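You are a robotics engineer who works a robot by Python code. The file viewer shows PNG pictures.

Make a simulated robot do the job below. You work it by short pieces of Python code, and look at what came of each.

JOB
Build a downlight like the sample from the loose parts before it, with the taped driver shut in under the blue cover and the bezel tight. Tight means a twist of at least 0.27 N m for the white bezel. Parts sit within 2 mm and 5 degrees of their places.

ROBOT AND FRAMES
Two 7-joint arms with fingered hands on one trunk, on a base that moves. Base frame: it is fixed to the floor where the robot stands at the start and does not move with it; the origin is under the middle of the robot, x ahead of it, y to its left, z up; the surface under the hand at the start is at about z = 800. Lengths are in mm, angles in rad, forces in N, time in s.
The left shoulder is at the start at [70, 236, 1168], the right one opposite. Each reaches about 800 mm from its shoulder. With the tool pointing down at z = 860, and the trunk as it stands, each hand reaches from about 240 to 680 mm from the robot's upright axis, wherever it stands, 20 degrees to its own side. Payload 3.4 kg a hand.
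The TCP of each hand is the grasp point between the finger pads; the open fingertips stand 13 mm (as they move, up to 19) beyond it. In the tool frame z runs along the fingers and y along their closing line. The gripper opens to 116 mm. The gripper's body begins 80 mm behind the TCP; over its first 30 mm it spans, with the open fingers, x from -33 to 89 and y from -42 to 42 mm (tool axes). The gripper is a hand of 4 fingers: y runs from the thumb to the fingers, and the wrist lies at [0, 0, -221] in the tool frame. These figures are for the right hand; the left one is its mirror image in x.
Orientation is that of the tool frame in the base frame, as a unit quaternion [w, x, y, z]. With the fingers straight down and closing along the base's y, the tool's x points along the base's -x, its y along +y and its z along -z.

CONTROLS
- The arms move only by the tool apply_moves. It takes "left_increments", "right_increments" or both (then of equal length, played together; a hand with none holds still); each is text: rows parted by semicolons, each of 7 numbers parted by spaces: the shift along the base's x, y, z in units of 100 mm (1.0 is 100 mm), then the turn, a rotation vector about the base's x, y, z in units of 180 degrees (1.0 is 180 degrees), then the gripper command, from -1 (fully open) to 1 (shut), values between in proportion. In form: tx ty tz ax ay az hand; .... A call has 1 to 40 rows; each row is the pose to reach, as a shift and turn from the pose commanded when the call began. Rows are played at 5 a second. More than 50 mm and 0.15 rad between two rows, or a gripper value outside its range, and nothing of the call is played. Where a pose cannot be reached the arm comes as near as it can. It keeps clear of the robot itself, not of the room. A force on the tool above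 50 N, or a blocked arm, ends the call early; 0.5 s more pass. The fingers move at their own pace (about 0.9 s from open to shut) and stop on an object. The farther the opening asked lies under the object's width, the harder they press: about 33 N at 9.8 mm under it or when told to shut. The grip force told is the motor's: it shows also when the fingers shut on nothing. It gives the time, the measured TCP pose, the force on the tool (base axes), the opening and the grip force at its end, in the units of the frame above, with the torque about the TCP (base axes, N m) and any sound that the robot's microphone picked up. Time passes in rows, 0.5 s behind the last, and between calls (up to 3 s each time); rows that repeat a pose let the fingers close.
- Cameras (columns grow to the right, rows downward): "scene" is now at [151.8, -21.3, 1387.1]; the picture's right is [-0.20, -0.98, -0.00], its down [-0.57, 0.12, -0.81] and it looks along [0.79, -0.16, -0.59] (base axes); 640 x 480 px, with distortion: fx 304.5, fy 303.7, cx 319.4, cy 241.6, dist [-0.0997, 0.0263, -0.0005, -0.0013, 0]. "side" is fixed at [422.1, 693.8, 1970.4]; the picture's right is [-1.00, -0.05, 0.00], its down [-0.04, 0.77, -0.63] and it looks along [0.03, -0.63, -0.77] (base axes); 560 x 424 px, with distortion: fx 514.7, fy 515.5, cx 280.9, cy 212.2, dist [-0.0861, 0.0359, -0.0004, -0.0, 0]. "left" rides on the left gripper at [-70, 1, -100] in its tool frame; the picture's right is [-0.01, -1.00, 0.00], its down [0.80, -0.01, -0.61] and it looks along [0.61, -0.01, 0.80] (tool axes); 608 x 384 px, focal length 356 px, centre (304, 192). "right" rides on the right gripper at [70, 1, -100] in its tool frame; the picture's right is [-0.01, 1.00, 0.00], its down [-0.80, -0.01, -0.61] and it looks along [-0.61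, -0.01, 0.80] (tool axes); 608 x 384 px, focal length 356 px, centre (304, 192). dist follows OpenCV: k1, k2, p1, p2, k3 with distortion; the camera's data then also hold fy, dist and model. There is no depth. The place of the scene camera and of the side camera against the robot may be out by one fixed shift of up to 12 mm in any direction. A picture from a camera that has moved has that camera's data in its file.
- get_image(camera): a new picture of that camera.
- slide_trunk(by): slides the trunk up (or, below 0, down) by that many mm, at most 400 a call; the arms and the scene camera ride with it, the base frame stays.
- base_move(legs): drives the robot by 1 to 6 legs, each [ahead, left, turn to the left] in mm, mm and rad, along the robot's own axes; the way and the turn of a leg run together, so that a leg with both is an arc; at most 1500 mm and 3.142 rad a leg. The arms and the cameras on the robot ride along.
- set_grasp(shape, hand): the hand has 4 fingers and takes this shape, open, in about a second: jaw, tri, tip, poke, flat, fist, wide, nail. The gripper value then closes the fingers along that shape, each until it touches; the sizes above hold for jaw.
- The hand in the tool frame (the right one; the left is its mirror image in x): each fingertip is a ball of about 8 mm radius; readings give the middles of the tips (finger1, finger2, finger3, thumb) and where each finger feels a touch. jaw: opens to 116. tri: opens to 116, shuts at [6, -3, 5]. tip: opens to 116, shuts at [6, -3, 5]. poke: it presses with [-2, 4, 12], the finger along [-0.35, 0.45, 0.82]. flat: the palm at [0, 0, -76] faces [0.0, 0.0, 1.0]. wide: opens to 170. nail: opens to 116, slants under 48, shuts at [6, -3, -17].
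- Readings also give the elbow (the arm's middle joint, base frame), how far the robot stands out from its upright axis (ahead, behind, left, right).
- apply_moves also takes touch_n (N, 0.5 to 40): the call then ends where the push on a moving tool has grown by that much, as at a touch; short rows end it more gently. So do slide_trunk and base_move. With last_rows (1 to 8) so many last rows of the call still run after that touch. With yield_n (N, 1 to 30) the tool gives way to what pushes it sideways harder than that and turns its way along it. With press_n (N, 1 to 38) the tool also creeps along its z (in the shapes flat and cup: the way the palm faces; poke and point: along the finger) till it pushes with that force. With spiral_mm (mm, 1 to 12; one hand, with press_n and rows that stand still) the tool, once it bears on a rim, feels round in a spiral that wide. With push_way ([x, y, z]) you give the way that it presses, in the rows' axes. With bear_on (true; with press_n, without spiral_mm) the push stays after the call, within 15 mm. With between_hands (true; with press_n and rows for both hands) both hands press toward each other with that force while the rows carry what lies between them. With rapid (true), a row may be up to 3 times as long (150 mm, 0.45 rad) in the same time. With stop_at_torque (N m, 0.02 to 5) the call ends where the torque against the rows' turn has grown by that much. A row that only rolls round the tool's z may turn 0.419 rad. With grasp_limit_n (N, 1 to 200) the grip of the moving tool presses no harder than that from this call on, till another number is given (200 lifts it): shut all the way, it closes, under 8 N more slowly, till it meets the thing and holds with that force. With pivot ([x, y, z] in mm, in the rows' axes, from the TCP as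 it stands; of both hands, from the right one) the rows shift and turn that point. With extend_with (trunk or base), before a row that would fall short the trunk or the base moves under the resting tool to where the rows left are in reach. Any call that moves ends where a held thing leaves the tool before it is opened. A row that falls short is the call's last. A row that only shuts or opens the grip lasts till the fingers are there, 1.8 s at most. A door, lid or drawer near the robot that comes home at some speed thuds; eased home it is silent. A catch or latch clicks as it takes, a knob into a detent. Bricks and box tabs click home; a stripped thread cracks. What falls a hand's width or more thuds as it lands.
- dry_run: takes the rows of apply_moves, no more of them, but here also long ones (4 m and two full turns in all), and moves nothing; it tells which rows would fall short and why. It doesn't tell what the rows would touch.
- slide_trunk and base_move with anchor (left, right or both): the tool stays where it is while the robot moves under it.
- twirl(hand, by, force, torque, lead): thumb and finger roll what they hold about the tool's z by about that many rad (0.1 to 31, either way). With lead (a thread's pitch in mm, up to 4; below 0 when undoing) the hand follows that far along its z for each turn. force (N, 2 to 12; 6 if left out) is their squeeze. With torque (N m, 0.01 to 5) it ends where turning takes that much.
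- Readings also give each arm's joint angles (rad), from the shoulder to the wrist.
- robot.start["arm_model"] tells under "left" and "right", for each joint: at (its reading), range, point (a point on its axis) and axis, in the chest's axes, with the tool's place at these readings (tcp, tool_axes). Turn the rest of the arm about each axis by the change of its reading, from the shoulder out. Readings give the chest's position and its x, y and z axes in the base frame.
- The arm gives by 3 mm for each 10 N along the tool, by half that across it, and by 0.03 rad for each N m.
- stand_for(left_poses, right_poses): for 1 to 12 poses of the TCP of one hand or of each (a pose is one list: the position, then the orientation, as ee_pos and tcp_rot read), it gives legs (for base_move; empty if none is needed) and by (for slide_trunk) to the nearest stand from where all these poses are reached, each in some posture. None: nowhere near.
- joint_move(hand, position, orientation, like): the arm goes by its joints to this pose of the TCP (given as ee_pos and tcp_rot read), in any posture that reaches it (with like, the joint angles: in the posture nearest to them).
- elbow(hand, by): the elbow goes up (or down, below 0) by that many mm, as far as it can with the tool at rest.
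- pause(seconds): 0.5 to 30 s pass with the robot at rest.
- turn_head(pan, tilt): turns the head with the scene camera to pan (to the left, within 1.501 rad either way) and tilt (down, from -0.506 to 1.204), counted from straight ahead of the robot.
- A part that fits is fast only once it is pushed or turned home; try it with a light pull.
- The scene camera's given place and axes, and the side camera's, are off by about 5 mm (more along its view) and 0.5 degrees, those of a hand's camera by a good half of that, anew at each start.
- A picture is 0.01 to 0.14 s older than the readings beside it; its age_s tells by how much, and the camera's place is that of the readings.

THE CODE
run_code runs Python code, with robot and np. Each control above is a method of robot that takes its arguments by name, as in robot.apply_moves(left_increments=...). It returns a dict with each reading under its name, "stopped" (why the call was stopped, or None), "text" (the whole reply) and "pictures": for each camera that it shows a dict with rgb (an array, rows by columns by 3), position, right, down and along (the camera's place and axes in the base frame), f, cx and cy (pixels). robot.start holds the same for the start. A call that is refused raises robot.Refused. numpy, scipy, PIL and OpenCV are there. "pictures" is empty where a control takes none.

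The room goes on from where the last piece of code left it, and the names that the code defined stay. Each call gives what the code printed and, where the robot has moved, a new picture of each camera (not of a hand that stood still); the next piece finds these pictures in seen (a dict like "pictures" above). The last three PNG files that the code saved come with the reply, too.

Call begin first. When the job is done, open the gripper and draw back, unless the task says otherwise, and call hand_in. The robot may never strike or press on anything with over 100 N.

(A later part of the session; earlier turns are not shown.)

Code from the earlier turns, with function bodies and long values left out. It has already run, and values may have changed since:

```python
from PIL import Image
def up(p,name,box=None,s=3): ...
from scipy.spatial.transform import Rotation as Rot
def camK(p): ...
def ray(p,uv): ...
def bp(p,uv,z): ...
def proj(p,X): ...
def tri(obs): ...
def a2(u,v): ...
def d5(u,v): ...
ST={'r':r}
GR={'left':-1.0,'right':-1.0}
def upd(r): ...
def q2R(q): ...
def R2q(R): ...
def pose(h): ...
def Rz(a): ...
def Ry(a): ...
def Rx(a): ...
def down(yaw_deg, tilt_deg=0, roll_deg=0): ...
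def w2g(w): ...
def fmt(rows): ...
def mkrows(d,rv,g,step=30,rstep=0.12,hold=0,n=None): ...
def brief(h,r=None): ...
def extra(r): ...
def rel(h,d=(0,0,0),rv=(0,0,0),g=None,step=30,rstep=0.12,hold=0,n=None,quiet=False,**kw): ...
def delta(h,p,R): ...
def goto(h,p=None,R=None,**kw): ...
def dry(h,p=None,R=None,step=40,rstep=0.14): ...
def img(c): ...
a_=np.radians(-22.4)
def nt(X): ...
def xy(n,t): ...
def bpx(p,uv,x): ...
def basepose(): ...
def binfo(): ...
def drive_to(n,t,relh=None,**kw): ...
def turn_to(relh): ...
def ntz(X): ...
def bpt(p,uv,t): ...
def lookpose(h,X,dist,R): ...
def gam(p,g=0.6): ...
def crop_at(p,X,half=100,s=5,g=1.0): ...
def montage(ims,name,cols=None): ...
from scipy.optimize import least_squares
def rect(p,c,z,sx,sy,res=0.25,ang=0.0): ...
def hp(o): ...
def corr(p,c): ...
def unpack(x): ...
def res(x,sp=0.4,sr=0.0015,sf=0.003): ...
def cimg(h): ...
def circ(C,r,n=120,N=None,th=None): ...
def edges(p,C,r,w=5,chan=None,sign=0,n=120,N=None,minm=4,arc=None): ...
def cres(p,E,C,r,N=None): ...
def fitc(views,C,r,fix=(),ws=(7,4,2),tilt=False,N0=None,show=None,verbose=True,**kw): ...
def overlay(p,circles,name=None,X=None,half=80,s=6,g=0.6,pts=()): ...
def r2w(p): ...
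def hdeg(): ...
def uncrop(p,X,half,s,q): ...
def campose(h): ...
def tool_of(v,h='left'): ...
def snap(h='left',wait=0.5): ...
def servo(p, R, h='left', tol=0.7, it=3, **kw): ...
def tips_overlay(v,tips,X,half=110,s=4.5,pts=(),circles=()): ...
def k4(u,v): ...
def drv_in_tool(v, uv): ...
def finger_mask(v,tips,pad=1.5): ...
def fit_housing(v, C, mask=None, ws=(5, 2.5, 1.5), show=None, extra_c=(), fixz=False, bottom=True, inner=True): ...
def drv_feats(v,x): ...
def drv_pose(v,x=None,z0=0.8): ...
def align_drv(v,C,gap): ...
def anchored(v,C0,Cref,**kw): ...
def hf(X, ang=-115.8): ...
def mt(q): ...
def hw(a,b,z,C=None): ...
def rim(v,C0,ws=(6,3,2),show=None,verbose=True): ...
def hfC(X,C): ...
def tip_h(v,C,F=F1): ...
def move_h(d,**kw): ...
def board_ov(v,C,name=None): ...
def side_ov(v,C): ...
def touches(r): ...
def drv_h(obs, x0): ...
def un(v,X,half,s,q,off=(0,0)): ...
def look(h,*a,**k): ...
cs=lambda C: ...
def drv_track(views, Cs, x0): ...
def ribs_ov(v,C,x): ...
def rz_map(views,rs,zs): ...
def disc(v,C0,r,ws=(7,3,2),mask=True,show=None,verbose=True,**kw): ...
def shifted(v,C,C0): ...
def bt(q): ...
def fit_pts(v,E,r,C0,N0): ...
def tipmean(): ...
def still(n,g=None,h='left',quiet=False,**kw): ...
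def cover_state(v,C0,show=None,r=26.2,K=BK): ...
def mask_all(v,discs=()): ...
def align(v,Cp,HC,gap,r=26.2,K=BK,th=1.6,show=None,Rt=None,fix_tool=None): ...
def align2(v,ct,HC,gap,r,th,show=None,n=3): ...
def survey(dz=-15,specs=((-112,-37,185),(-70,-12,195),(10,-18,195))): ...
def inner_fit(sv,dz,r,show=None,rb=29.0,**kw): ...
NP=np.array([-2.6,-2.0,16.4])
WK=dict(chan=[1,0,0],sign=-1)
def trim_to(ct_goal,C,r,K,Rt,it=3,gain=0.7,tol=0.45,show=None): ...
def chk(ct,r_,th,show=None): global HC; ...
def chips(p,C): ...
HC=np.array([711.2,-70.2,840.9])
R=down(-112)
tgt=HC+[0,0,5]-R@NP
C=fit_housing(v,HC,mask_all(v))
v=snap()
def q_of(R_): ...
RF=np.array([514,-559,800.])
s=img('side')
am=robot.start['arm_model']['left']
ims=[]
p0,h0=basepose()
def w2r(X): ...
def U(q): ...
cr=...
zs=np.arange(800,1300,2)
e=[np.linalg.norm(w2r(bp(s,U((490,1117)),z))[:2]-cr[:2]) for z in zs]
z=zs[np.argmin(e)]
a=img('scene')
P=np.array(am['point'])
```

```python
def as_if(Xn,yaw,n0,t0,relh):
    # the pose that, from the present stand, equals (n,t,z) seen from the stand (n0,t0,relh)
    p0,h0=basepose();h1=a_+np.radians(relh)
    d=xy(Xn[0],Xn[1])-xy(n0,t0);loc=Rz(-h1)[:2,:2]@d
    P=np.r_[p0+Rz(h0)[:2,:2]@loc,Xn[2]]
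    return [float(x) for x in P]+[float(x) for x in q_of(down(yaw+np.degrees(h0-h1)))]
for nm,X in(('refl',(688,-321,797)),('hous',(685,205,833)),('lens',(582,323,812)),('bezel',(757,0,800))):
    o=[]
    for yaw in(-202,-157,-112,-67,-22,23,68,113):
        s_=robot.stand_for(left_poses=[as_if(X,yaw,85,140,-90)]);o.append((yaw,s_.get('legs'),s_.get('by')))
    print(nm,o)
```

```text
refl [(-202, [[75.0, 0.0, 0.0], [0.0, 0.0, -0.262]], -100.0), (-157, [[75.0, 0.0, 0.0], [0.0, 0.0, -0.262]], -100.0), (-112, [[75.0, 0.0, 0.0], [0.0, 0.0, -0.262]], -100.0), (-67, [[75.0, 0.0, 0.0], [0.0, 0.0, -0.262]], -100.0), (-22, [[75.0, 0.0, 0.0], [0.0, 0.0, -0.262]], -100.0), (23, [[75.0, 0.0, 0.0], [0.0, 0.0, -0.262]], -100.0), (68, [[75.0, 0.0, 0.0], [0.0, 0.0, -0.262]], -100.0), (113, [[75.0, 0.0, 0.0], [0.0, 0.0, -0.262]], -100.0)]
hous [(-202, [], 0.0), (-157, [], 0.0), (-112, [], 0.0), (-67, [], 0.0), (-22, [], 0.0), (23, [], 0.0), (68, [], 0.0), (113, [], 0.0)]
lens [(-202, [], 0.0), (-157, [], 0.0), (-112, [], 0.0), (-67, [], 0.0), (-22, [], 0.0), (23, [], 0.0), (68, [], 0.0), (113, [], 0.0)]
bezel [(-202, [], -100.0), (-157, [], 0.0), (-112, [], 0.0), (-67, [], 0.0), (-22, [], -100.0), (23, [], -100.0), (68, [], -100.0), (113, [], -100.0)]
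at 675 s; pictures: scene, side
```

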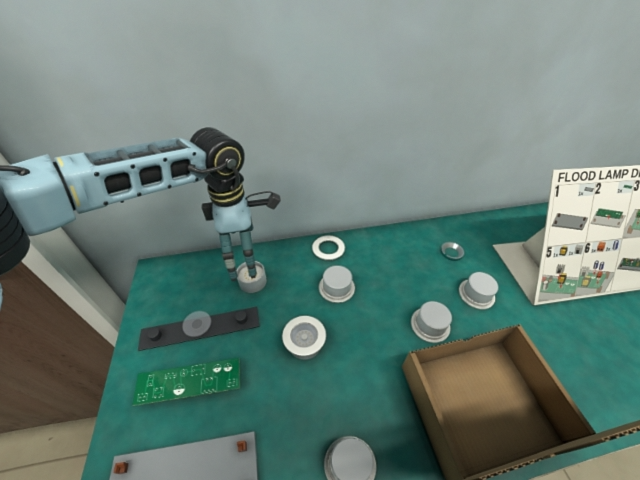

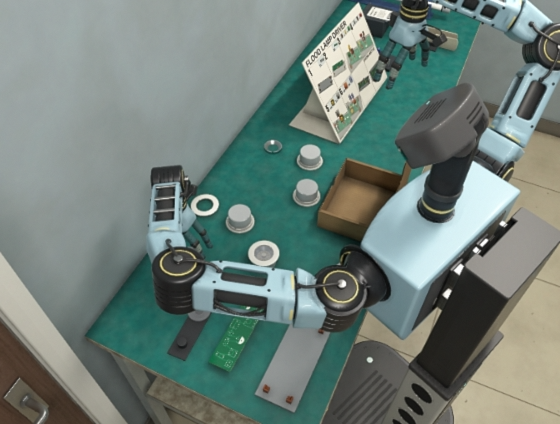

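```python
AMS=robot.start['arm_model']
def fk(q,h='left'):
    am=AMS[h];P=np.array(am['point'],float);A=np.array(am['axis'],float);A/=np.linalg.norm(A,axis=1)[:,None]
    Rr=np.eye(3);tt=np.zeros(3);pts=[]
    for i in range(7):
        pts.append(Rr@P[i]+tt)
        Ri=Rot.from_rotvec(A[i]*(q[i]-am['at'][i])).as_matrix()
        tt=Rr@(P[i]-Ri@P[i])+tt;Rr=Rr@Ri
    return Rr@np.array(am['tcp'])+tt,Rr@np.array(am['tool_axes']),np.array(pts)
r=ST['r'];q=r['left_joint angles'];p_,R_,pts=fk(q);CA=np.array(r['chest axes']).T
print(CA@p_+r['chest position'],r['left_ee_pos'],CA@pts[3]+r['chest position'],r['left_elbow'],CA@R_,pose('left')[1])
def ik(pc,Rc,q0,h='left',m=0.08,w=0.0):
    rg=np.array(AMS[h]['range'])
    def f(q):
        p_,R_,_=fk(q,h);return np.r_[p_-pc,200*Rot.from_matrix(Rc.T@R_).as_rotvec(),w*(q-q0)]
    s_=least_squares(f,np.clip(q0,rg[:,0]+m+1e-3,rg[:,1]-m-1e-3),bounds=(rg[:,0]+m,rg[:,1]-m))
    return s_.x,np.linalg.norm(s_.fun[:6])
def test_stand(X,yaw,n0,t0,relh,zc,q0=None,h='left',tilt=0):
    h1=a_+np.radians(relh);d=np.r_[xy(X[0],X[1])-xy(n0,t0),X[2]-zc]
    pc=Rz(-h1)@d;Rc=Rz(-h1)@down(yaw,tilt)
    q,e=ik(pc,Rc,np.array(q0 if q0 is not None else ST['r'][h+'_joint angles']),h,w=0.5)
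    el=Rz(h1)@fk(q,h)[2][3];el=np.r_[nt(el[:2]+xy(n0,t0)),el[2]+zc]
    return np.round(q,2),round(e,1),np.round(el)
for zc in(1175,1120):
  for nm,X in(('refl',(688,-321,797)),('refl up',(688,-321,900)),('hous',(685,205,833)),('lens',(582,323,812)),('bezel',(757,0,800))):
    print(zc,nm,test_stand(X,-112,85,140,-90,zc))
```

```text
[714.29 -62.95 918.38] [713.8, -65.1, 916.7] [ 629.4   224.51 1196.38] [627.9, 223.6, 1195.6] [[ 0.38  0.93  0.01]
 [ 0.93 -0.38  0.01]
 [ 0.01  0.   -1.  ]] [[ 0.37  0.93  0.  ]
 [ 0.93 -0.37  0.  ]
 [ 0.    0.   -1.  ]]
1175 refl (array([ 1.35,  1.09, -1.89,  0.74, -1.24,  1.14, -1.97]), np.float64(0.0), array([ 553.,  -71., 1133.]))
1175 refl up (array([ 1.65,  1.24, -1.91,  0.96, -1.39,  1.37, -1.87]), np.float64(0.0), array([ 572.,  -43., 1175.]))
1175 hous (array([ 0.82,  2.49, -2.14,  1.8 , -0.81,  0.56, -2.89]), np.float64(0.0), array([ 508.,  231., 1302.]))
1175 lens (array([ 0.05,  1.87, -2.49,  1.88, -1.7 , -0.83, -1.72]), np.float64(0.0), array([ 589.,   99., 1238.]))
1175 bezel (array([ 1.5 ,  2.11, -2.04,  1.47, -1.47,  1.04, -2.24]), np.float64(0.0), array([ 571.,  191., 1170.]))
1120 refl (array([ 1.53,  1.19, -1.92,  0.89, -1.33,  1.25, -1.9 ]), np.float64(0.0), array([ 566.,  -54., 1105.]))
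1120 refl up (array([ 1.78,  1.26, -1.88,  0.98, -1.46,  1.51, -1.85]), np.float64(0.0), array([ 574.,  -37., 1134.]))
1120 hous (array([ 0.55,  2.49, -1.99,  1.83, -0.62,  0.61, -2.92]), np.float64(21.1), array([ 510.,  188., 1285.]))
1120 lens (array([ 0.03,  2.09, -2.49,  1.95, -1.93, -0.8 , -1.63]), np.float64(0.0), array([ 569.,  100., 1239.]))
1120 bezel (array([ 1.51,  2.2 , -1.86,  1.56, -1.52,  1.23, -2.22]), np.float64(0.0), array([ 560.,  212., 1120.]))
at 675 s; pictures: none, as the robot has not moved
```

```python
p,R=pose('left')
r=goto('left',np.r_[p[:2],1000],step=30,quiet=True)
p0,h0=basepose()
tg=np.r_[p0+Rz(h0)[:2,:2]@np.array([430,230]),1210]
dry('left',tg,down(-112))
r=goto('left',tg,down(-112),step=30)
print(nt(r['left_elbow'][:2]),r['stands out'])
```

```text
every row is in reach
left fingertips at the last pose, as now bent (base frame): [[661.0, -61.0, 1205.0], [675.0, -26.0, 1205.0], [553.0, 24.0, 1205.0], [538.0, -11.0, 1205.0]]
left pos [ 604.4  -21.8 1211.4] yaw -112.2 z [-0.005, -0.003, -1.0] F [0.6, 1.3, 0.2] T [0.01, 0.01, 0.0] w 116.0 gf 0.1 elb [590.5, 264.2, 1316.8] q [2.332, 0.843, -1.756, 1.628, -1.033, 1.918, -1.913] stop None
  > left joints allow a turn about the tool's z of: [1.047, -5.236]
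[445.27 469.29] [510.0, 263.0, 491.0, 490.0]
at 679 s; pictures: scene, left, side
```

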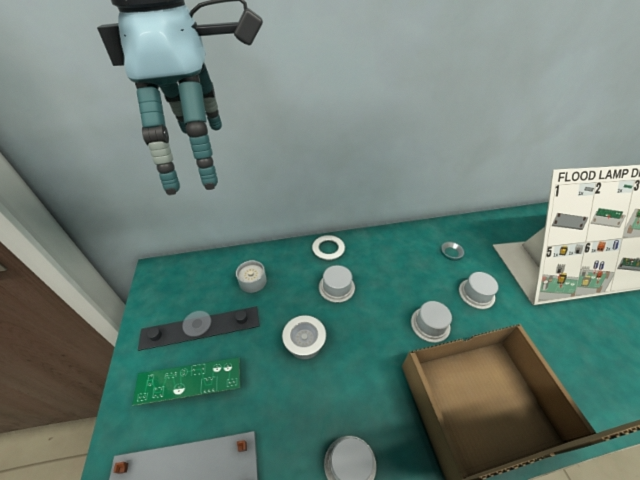

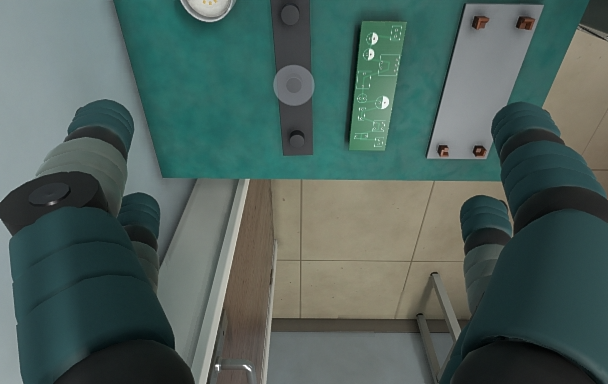

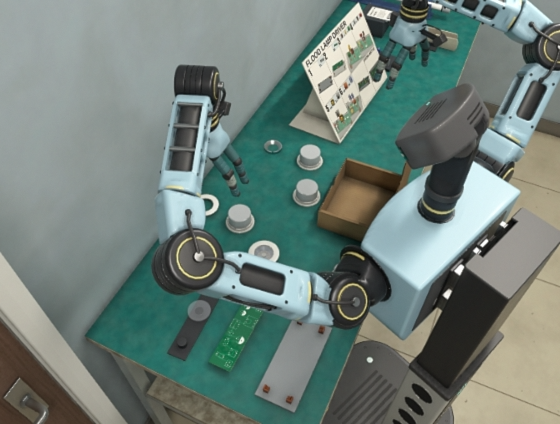

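```python
r=drive_to(-160,150)
r=turn_to(-90)
upd(robot.turn_head(pan=0.9,tilt=0.8))
print(nt(ST['r']['left_ee_pos'][:2]),ST['r']['left_ee_pos'][2],nt(ST['r']['left_elbow'][:2]),ST['r']['left_elbow'][2])
```

```text
base xy [-93.2 201.5] nt [-162.95  150.78] rel heading -22.3 chest [-88.4, 196.6, 1179.4] out [513.0, 263.0, 493.0, 488.0]
stopped None
base xy [-90.6 198.3] nt [-159.33  148.81] rel heading -90.1 chest [-94.2, 195.5, 1178.8] out [510.0, 263.0, 490.0, 491.0]
stopped None
[  66.32 -283.2 ] 1211.1 [261.24 -75.66] 1316.5
at 686 s; pictures: scene, right, left, side
```

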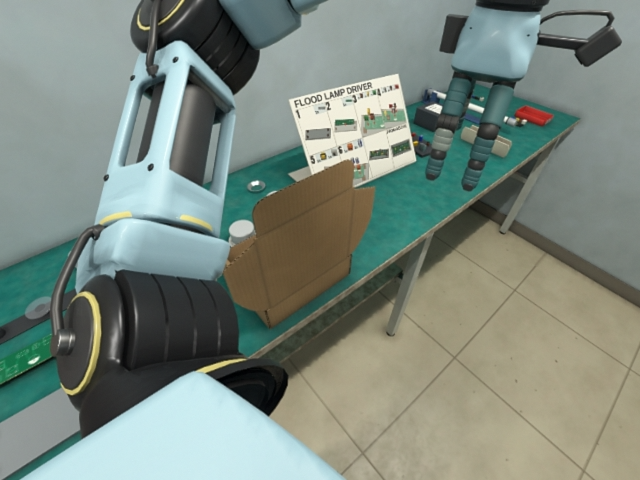

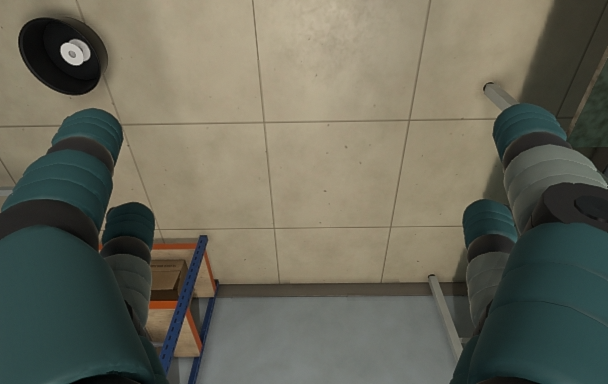

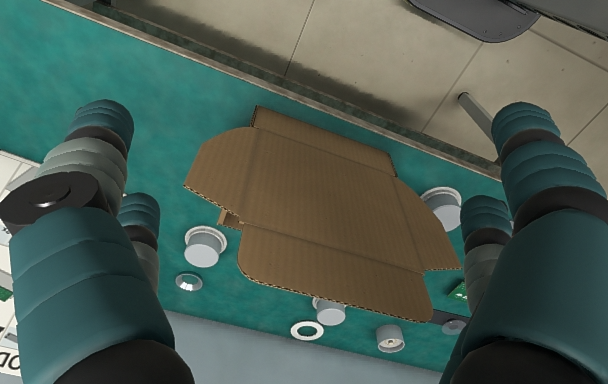

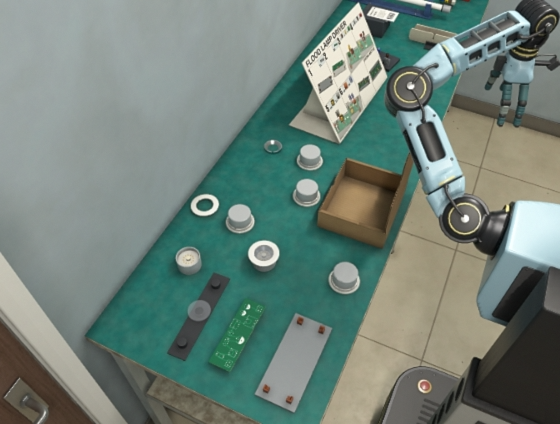

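```python
v=snap();a=img('scene')
up(v,'a.png',box=(160,80,500,360),s=4);up(a,'b.png',box=(190,130,410,350),s=5)
for nm,u1,u2 in(('L wing',(462,269),(223,271)),('R wing',(183,187),(375,188)),('top L',(429,322),(255,205)),('top R',(246,277),(351,159)),('hinge L',(424,272),(257,239)),('hinge R',(240,224),(354,188))):
    X,e=tri([(v,u1),(a,u2)]);print(nm,nt(X[:2]),X[2],e)
print('leg',nt(bp(v,(464,97),0)))
```

```text
L wing [219.03 -24.16] 1037.8985823218495 [array([ 1. , -4.5]), array([-1.9, -3.1])]
R wing [ 219.7  -340.26] 1043.560849064414 [array([ 1.9, -6.4]), array([-1.6, -2.8])]
top L [221.82 -95.81] 1122.5147923135098 [array([ 0.8, -4.9]), array([-1.4, -2.9])]
top R [ 216.95 -269.51] 1130.8264152140769 [array([ 1.3, -4.5]), array([-0.8, -2.1])]
hinge L [216.91 -86.3 ] 1065.6453394001935 [array([ 0.8, -3.9]), array([-1.4, -2.4])]
hinge R [ 218.77 -281.98] 1070.2760005574892 [array([ 2. , -6.6]), array([-1.6, -3.1])]
leg [259.   463.31]
at 686 s; pictures: scene, side, a.png, b.png
```

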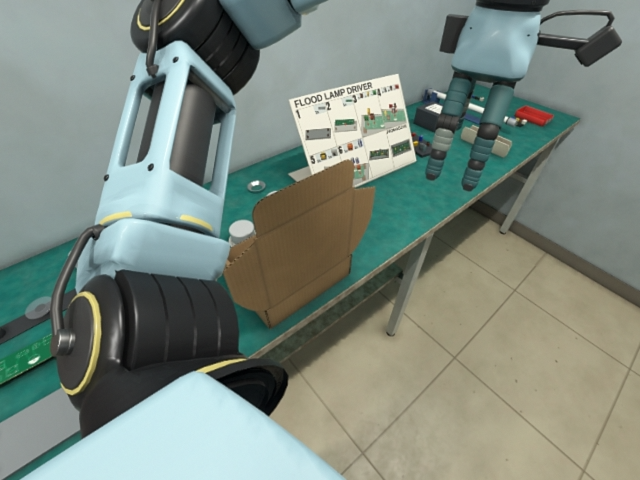

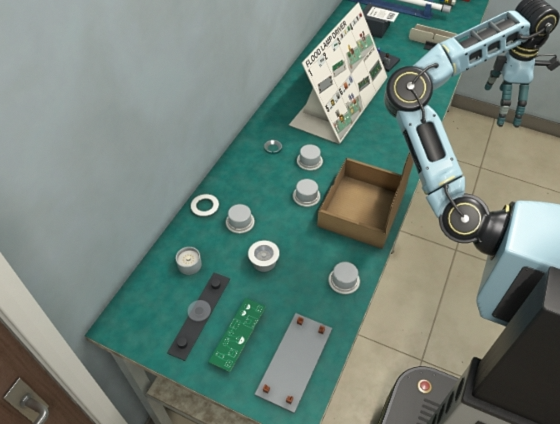

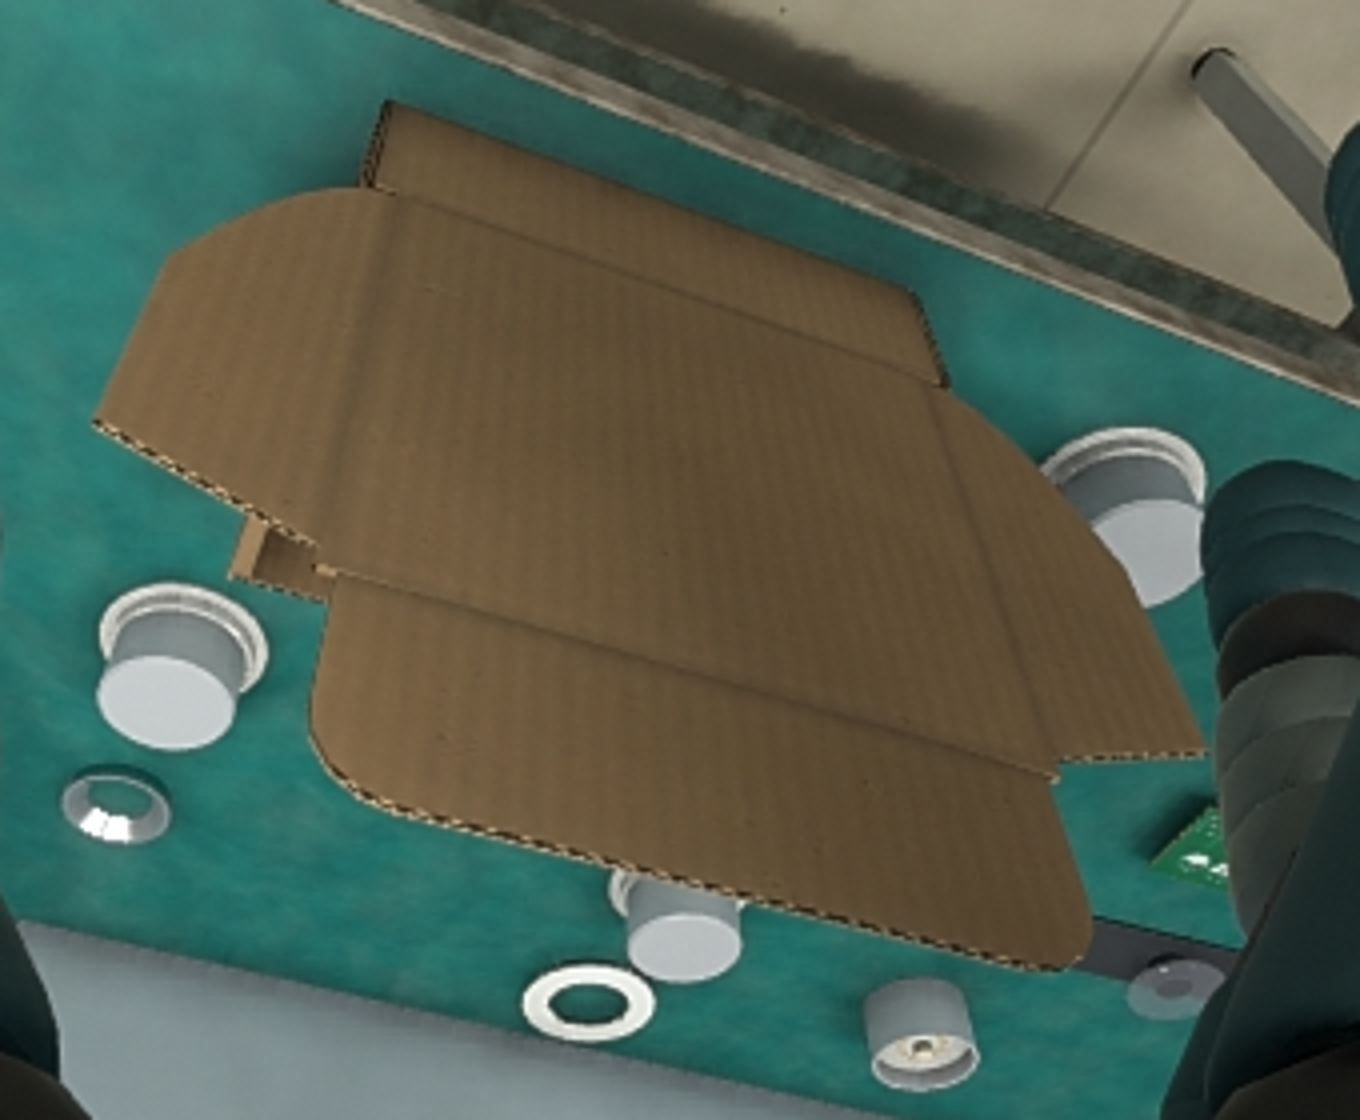

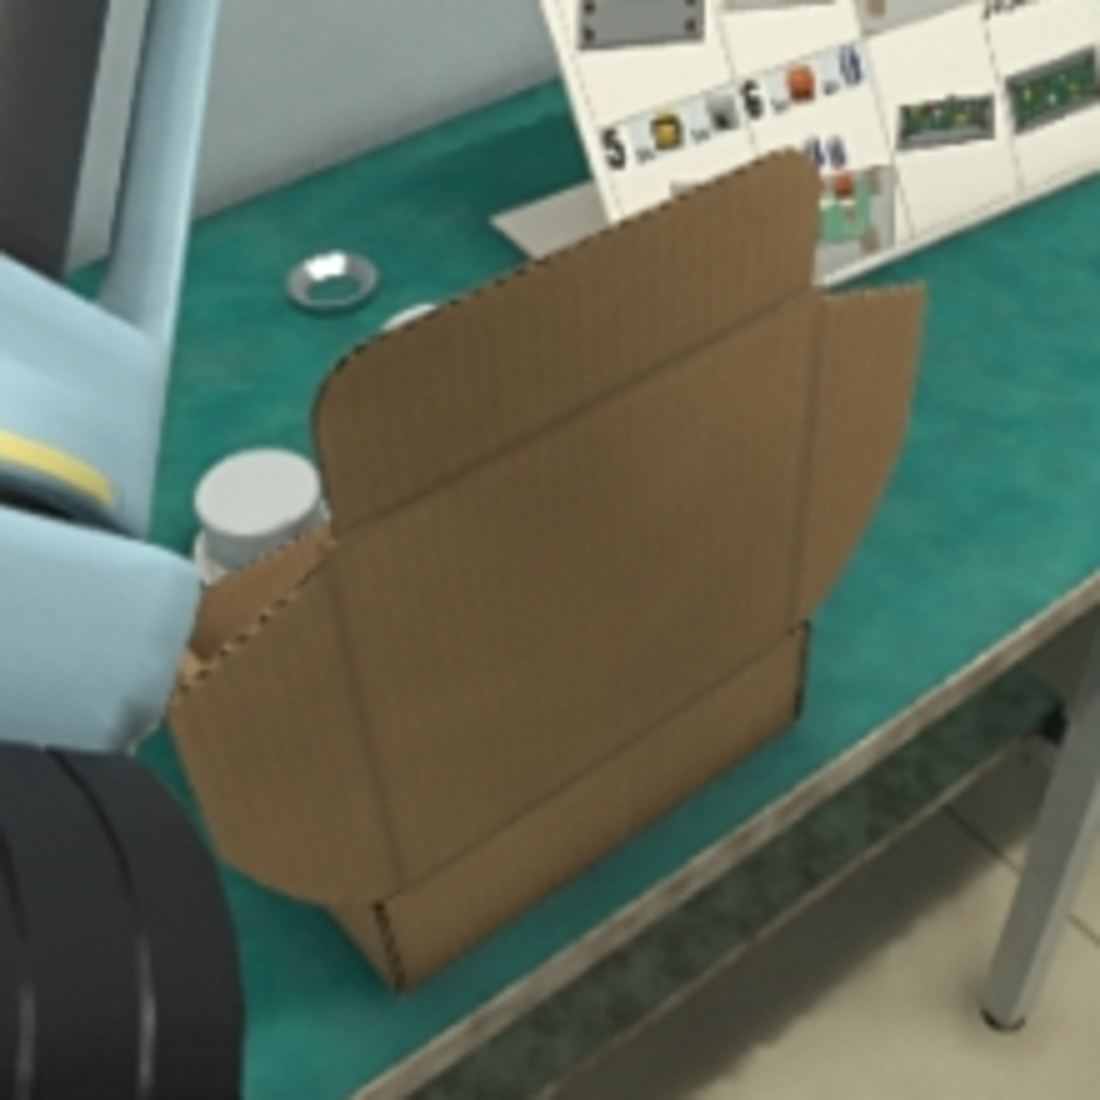

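```python
r=drive_to(0,120)
s=img('side');up(s,'a.png',box=(280,60,560,424),s=3)
r=drive_to(70,118)
s=img('side');up(s,'b.png',box=(280,60,560,424),s=3)
```

```text
base xy [ 43.3 106.5] nt [ -0.55 114.96] rel heading -90.2 chest [44.9, 107.5, 1178.8] out [510.0, 263.0, 493.0, 488.0]
stopped None
base xy [105.4  87. ] nt [ 64.29 120.6 ] rel heading -90.1 chest [105.8, 84.0, 1178.7] out [510.0, 263.0, 490.0, 492.0]
stopped None
at 690 s; pictures: scene, right, left, side, a.png, b.png
```

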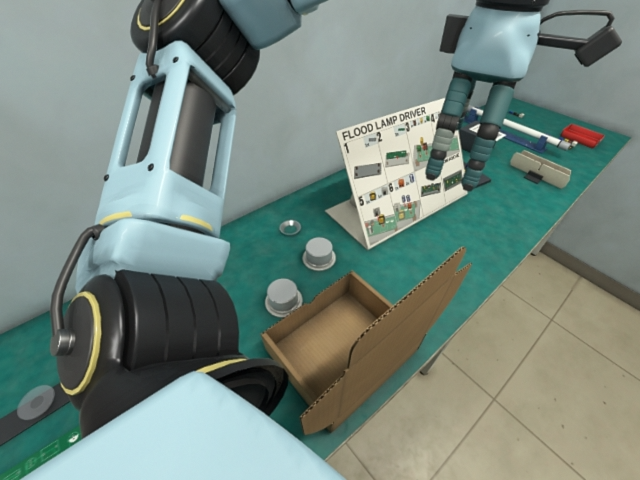

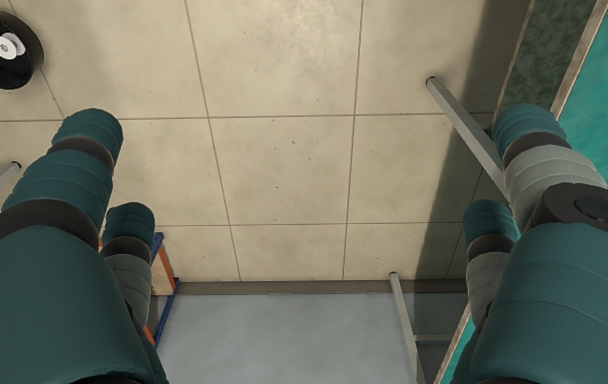

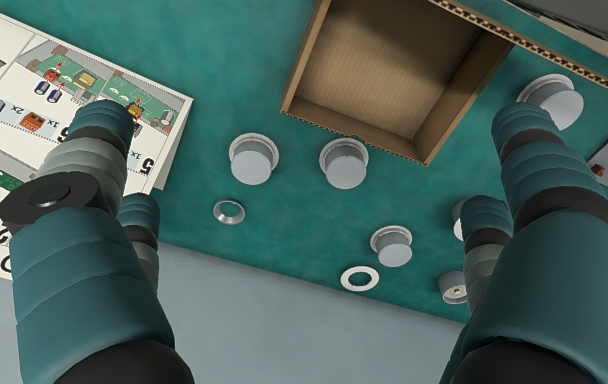

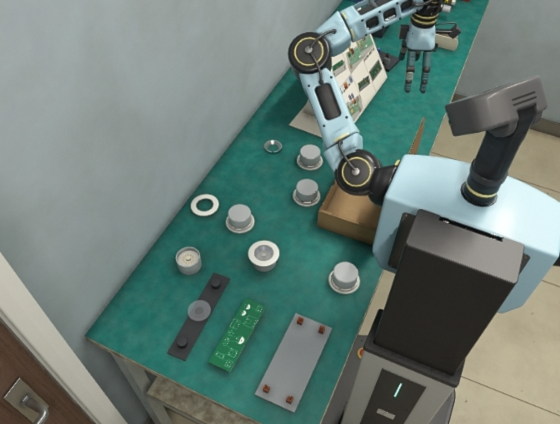

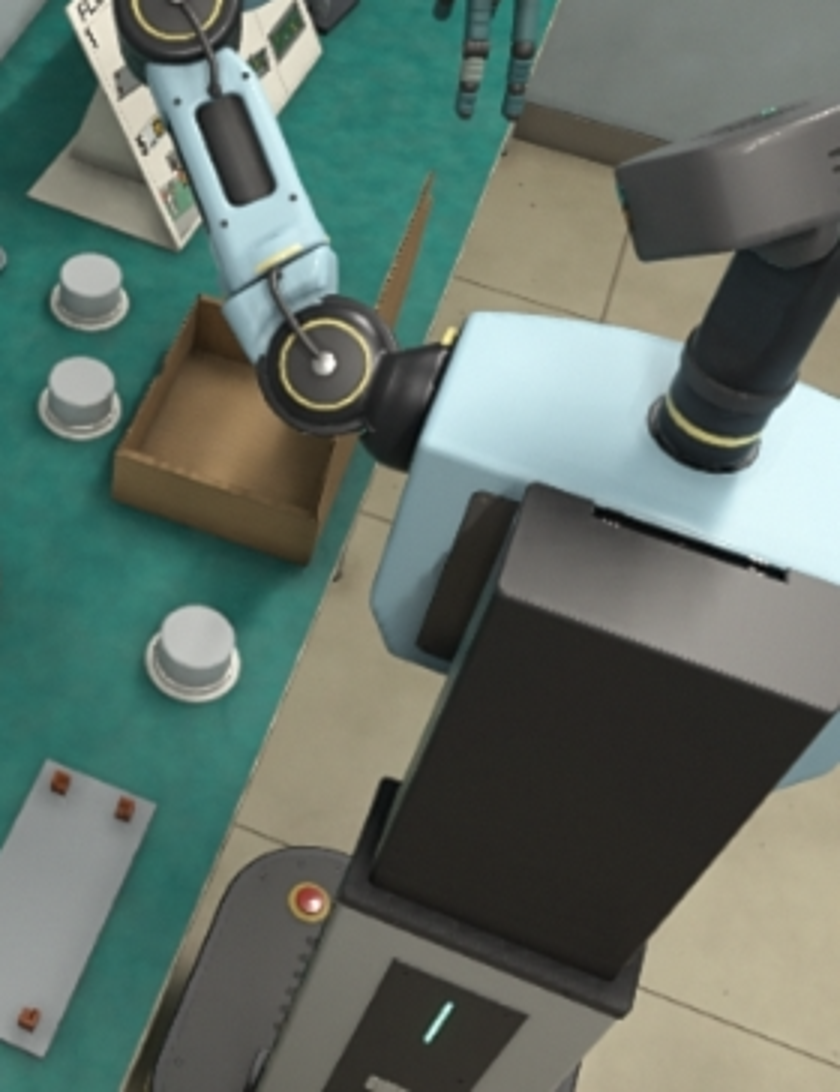

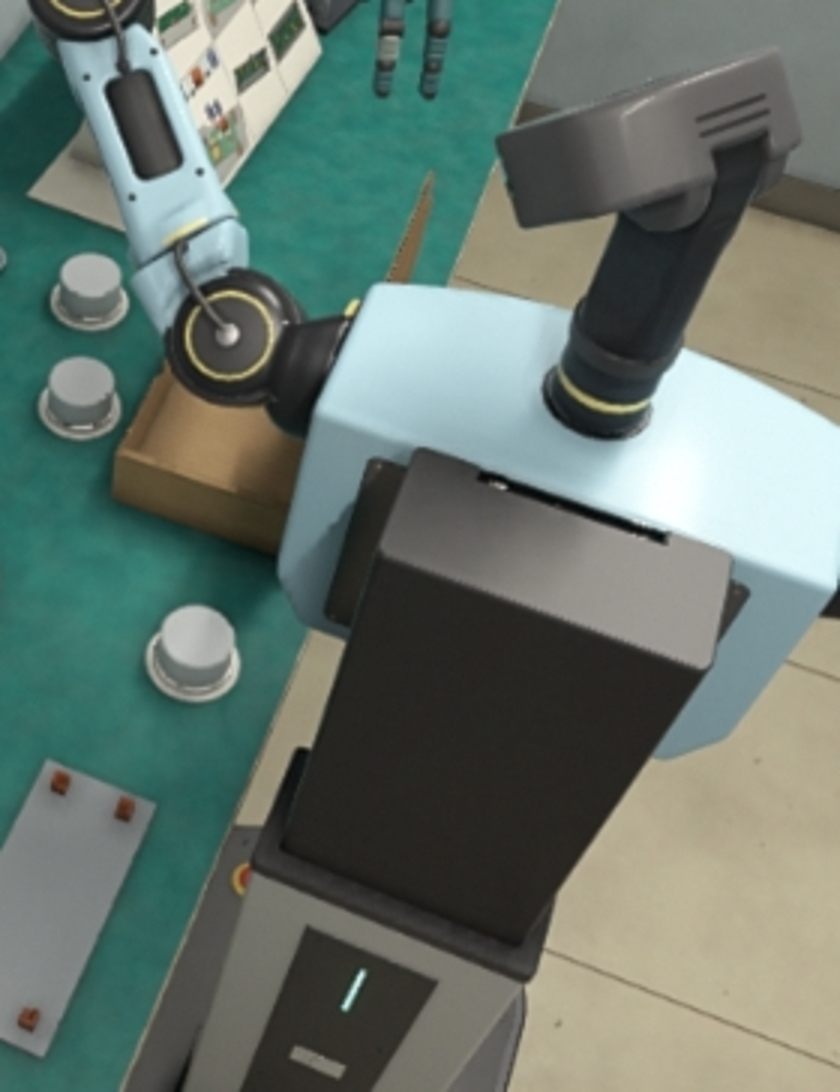

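```python
r=drive_to(82,116)
def NT(n,t,z): return np.r_[xy(n,t),z]
p,R=pose('left')
r=rel('left',NT(560,-170,1170)-p,(0,0,np.radians(110)),step=20)
p,R=pose('left')
r=rel('left',NT(640,-250,1000)-p,(0,0,np.radians(137)),step=20)
print(nt(r['left_elbow'][:2]))
dry('left',NT(688,-321,797),down(67))
```

```text
base xy [120.2  74.3] nt [ 82.82 114.5 ] rel heading -90.4 chest [125.0, 71.6, 1178.8] out [511.0, 263.0, 492.0, 488.0]
stopped None
left pos [ 329.6 -388.1 1188.7] yaw -117.5 z [-0.008, -0.002, -1.0] F [0.8, 0.3, 0.3] T [-0.01, 0.0, 0.0] w 116.0 gf 0.0 elb [538.4, -217.1, 1261.6] q [2.93, 1.311, -2.313, 1.904, -1.082, 2.021, -1.068] stop None
  > left hand out of reach, approached as far as the arm can: row 10 (row 10: joint 1, 6 at its end (1 is at the shoulder); short by 17.0 mm and 0.105 rad)
  > left joints allow a turn about the tool's z of: [1.92, -4.014]
left pos [ 344.7 -397.8 1169.3] yaw -103.4 z [-0.007, -0.001, -1.0] F [0.3, -0.3, -0.4] T [-0.01, -0.01, -0.01] w 116.0 gf 0.1 elb [543.8, -215.3, 1244.6] q [2.915, 1.377, -2.332, 1.915, -1.159, 2.023, -0.869] stop None
  > left hand out of reach, approached as far as the arm can: row 3 (row 3: joint 1, 6 at its end (1 is at the shoulder); short by 14.0 mm and 0.122 rad)
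  > left joints allow a turn about the tool's z of: [2.094, -3.84]
[584.81   8.17]
every row is in reach
left fingertips at the last pose, as now bent (base frame): [[460.0, -515.0, 791.0], [445.0, -550.0, 791.0], [566.0, -602.0, 790.0], [581.0, -567.0, 791.0]]
at 695 s; pictures: scene, right, left, side
```

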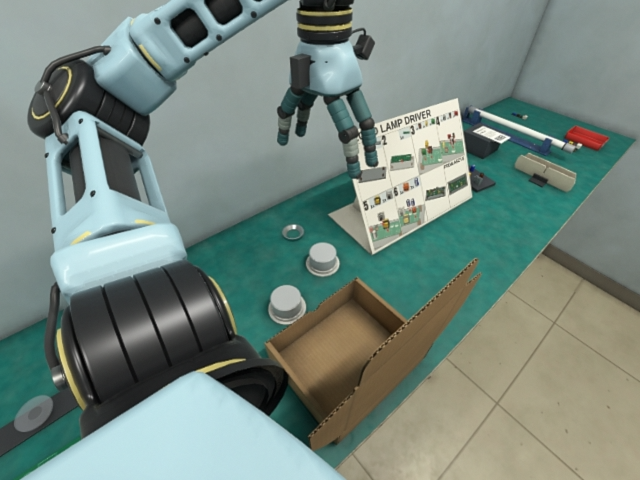

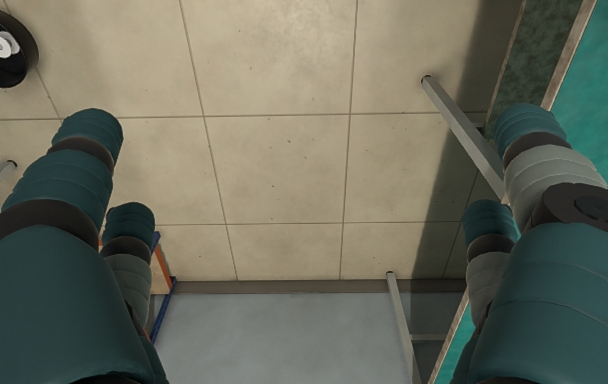

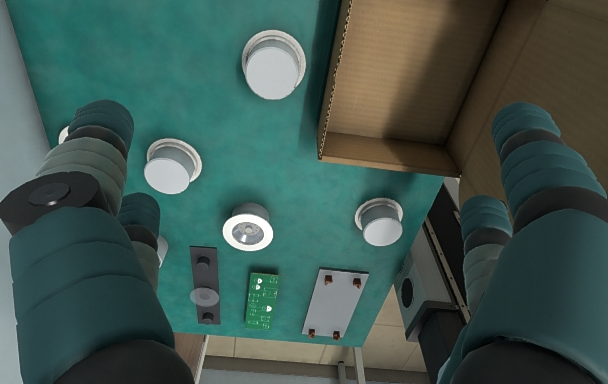

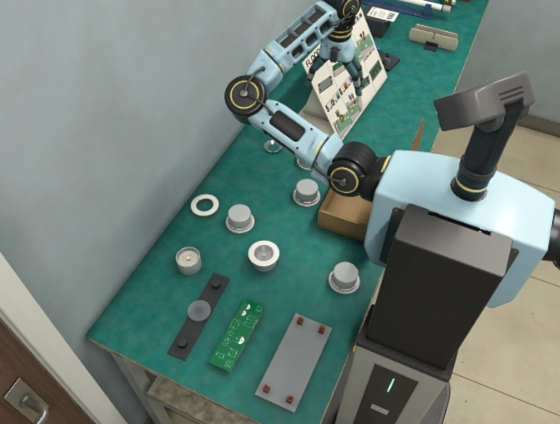

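```python
p,R=pose('left');print(nt(p[:2]))
r=goto('left',NT(570,-240,1020),down(-103),step=25)
r=rel('left',(0,0,0),(0,0,np.radians(170)),rstep=0.2)
r=goto('left',NT(680,-315,930),down(67),step=25)
print(nt(r['left_elbow'][:2]))
v=snap();up(v,'a.png',s=2)
```

```text
[ 470.28 -236.43]
left pos [ 359.4 -406.1 1140. ] yaw -103.5 z [-0.007, -0.001, -1.0] F [-0.3, 0.6, -0.1] T [-0.03, -0.03, 0.02] w 116.0 gf 0.0 elb [549.7, -214.4, 1219.1] q [2.887, 1.471, -2.344, 1.941, -1.258, 2.021, -0.918] stop None
  > left hand out of reach, approached as far as the arm can: row 2 (row 2: joint 1, 6 at its end (1 is at the shoulder); short by 12.0 mm and 0.0 rad)
  > left joints allow a turn about the tool's z of: [2.094, -3.84]
left pos [ 359.6 -406.2 1139.3] yaw 66.5 z [0.002, 0.004, -1.0] F [-0.3, -0.3, 0.5] T [-0.01, 0.04, 0.0] w 116.0 gf 0.0 elb [551.5, -214.0, 1223.8] q [2.878, 1.468, -2.349, 1.943, -1.264, 2.021, 2.051] stop None
  > left joints allow a turn about the tool's z of: [5.061, -0.873]
left pos [ 510.7 -551.1  930.8] yaw 66.8 z [0.003, 0.007, -1.0] F [0.0, 0.2, -0.4] T [0.0, 0.04, -0.01] w 116.0 gf 0.2 elb [529.7, -248.9, 1191.8] q [1.998, 1.396, -2.166, 1.203, -1.442, 1.44, 1.337] stop None
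  > left joints allow a turn about the tool's z of: [4.189, -1.571]
[584.58 -28.27]
at 703 s; pictures: scene, left, side, a.png
```

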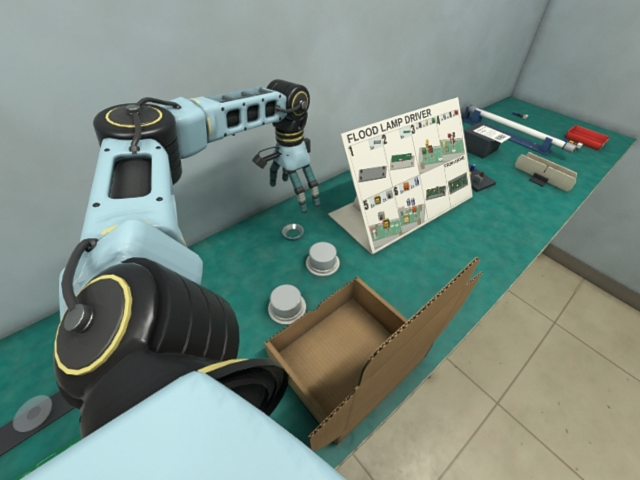

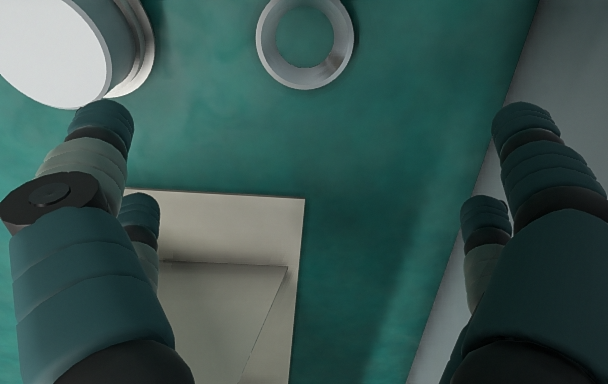

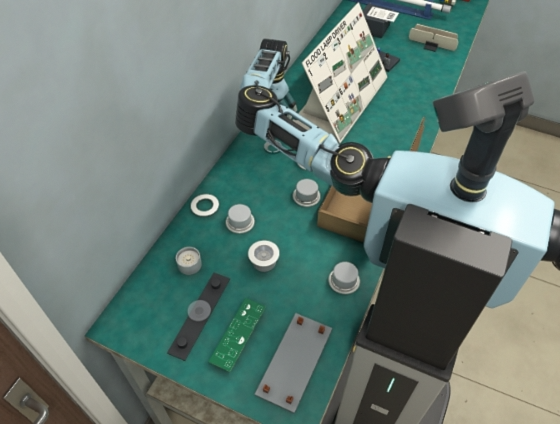

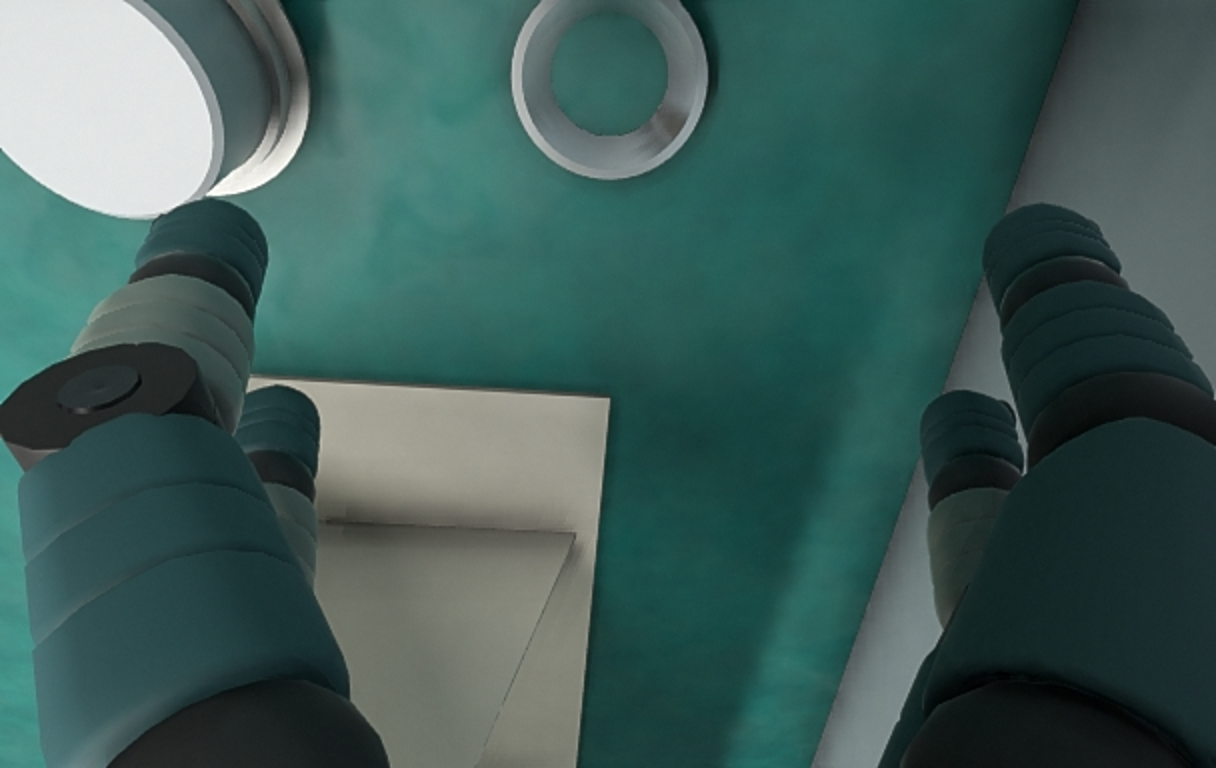

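```python
RF=bp(v,(305,38),808);print(RF,nt(RF[:2]))
R=down(67)
va=servo(RF+[0,0,70],R,it=1)
vb=servo(RF+[0,0,25],R,it=1)
tdir=np.r_[xy(0,1),0]
vc=servo(RF+[0,0,25]+70*tdir,R,it=1)
montage([crop_at(p,RF,80,4,0.75) for p in (va,vb,vc)],'m.png',3)
```

```text
[ 514.05 -535.6   808.  ] [ 679.37 -299.29]
at 710 s; pictures: scene, left, side, m.png
```

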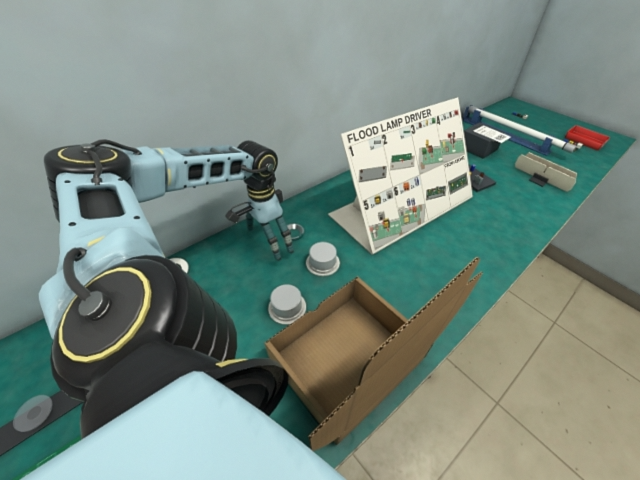

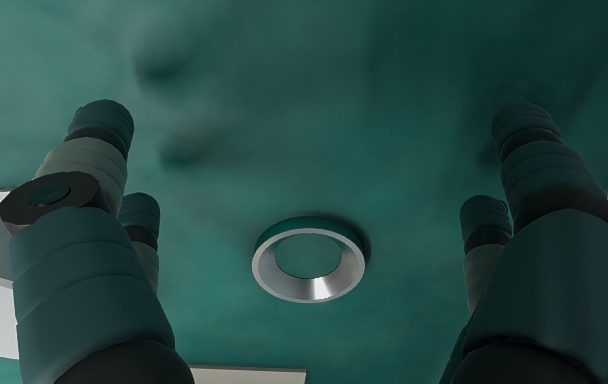

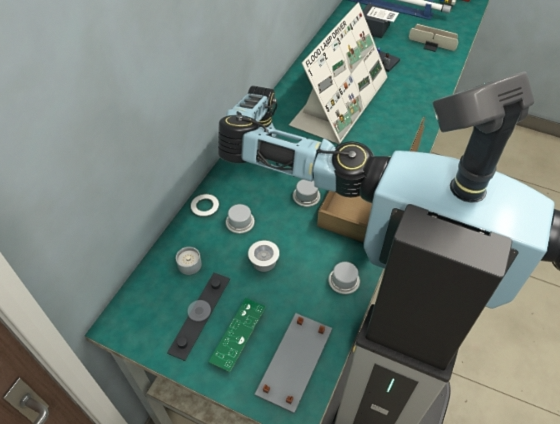

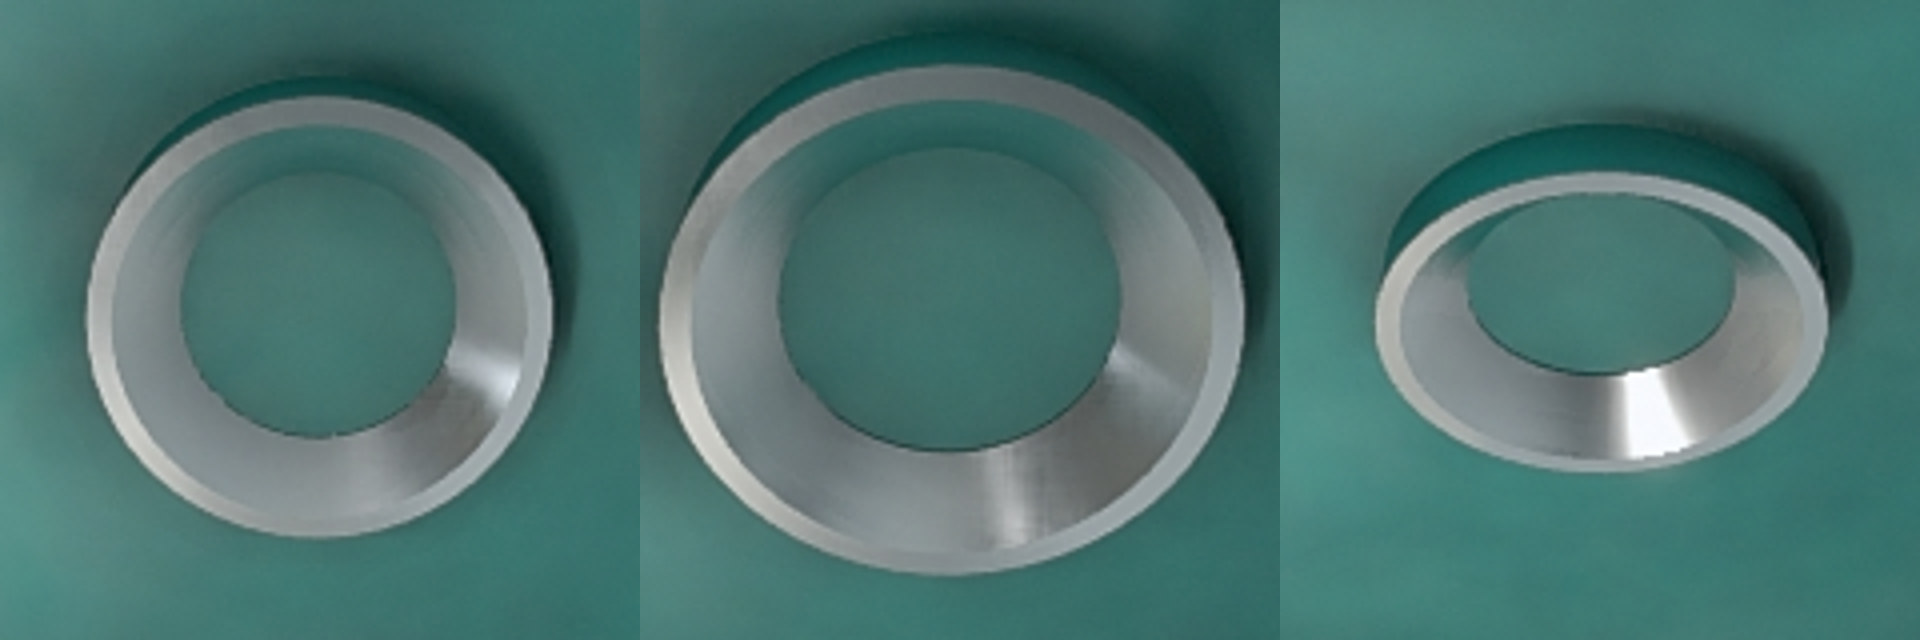

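```python
x=fitc([va,vb,vc],RF,29.3,**WK);RF=x[:3]
for p in(va,vb,vc): fitc([p],RF,x[3],fix=('r',),**WK)
xi=fitc([va,vb,vc],RF-[0,0,8],18,chan=[1,0,0],sign=1,minm=2)
sv3=[shifted(p,fitc([p],RF,29.3,fix=('r',),verbose=False,**WK)[:3],RF) for p in(va,vb,vc)]
xi=fitc(sv3,RF-[0,0,8],18,chan=[1,0,0],sign=1,minm=2);print(xi[:3]-RF)
montage([overlay(p,[(RF,29.3),(RF-[0,0,8],29.3),(xi[:3],xi[3])],X=RF,half=80,s=4,g=0.75) for p in sv3],'m.png',3)
```

```text
C [ 512.92 -536.98  809.17] r 29.20  n [120, 82, 120] med 0.34 inl 0.64
C [ 512.83 -536.93  809.09] r 29.20  n [120] med 0.06 inl 1.00
C [ 512.02 -537.42  809.52] r 29.20  n [120] med 0.06 inl 1.00
C [ 513.5  -537.07  809.21] r 29.20  n [120] med 0.05 inl 1.00
C [ 513.19 -536.59  801.15] r 18.45  n [102, 81, 106] med 0.52 inl 0.57
C [ 512.9  -537.    800.92] r 18.22  n [101, 90, 101] med 0.16 inl 0.87
[-0.02 -0.02 -8.25]
at 710 s; pictures: m.png
```

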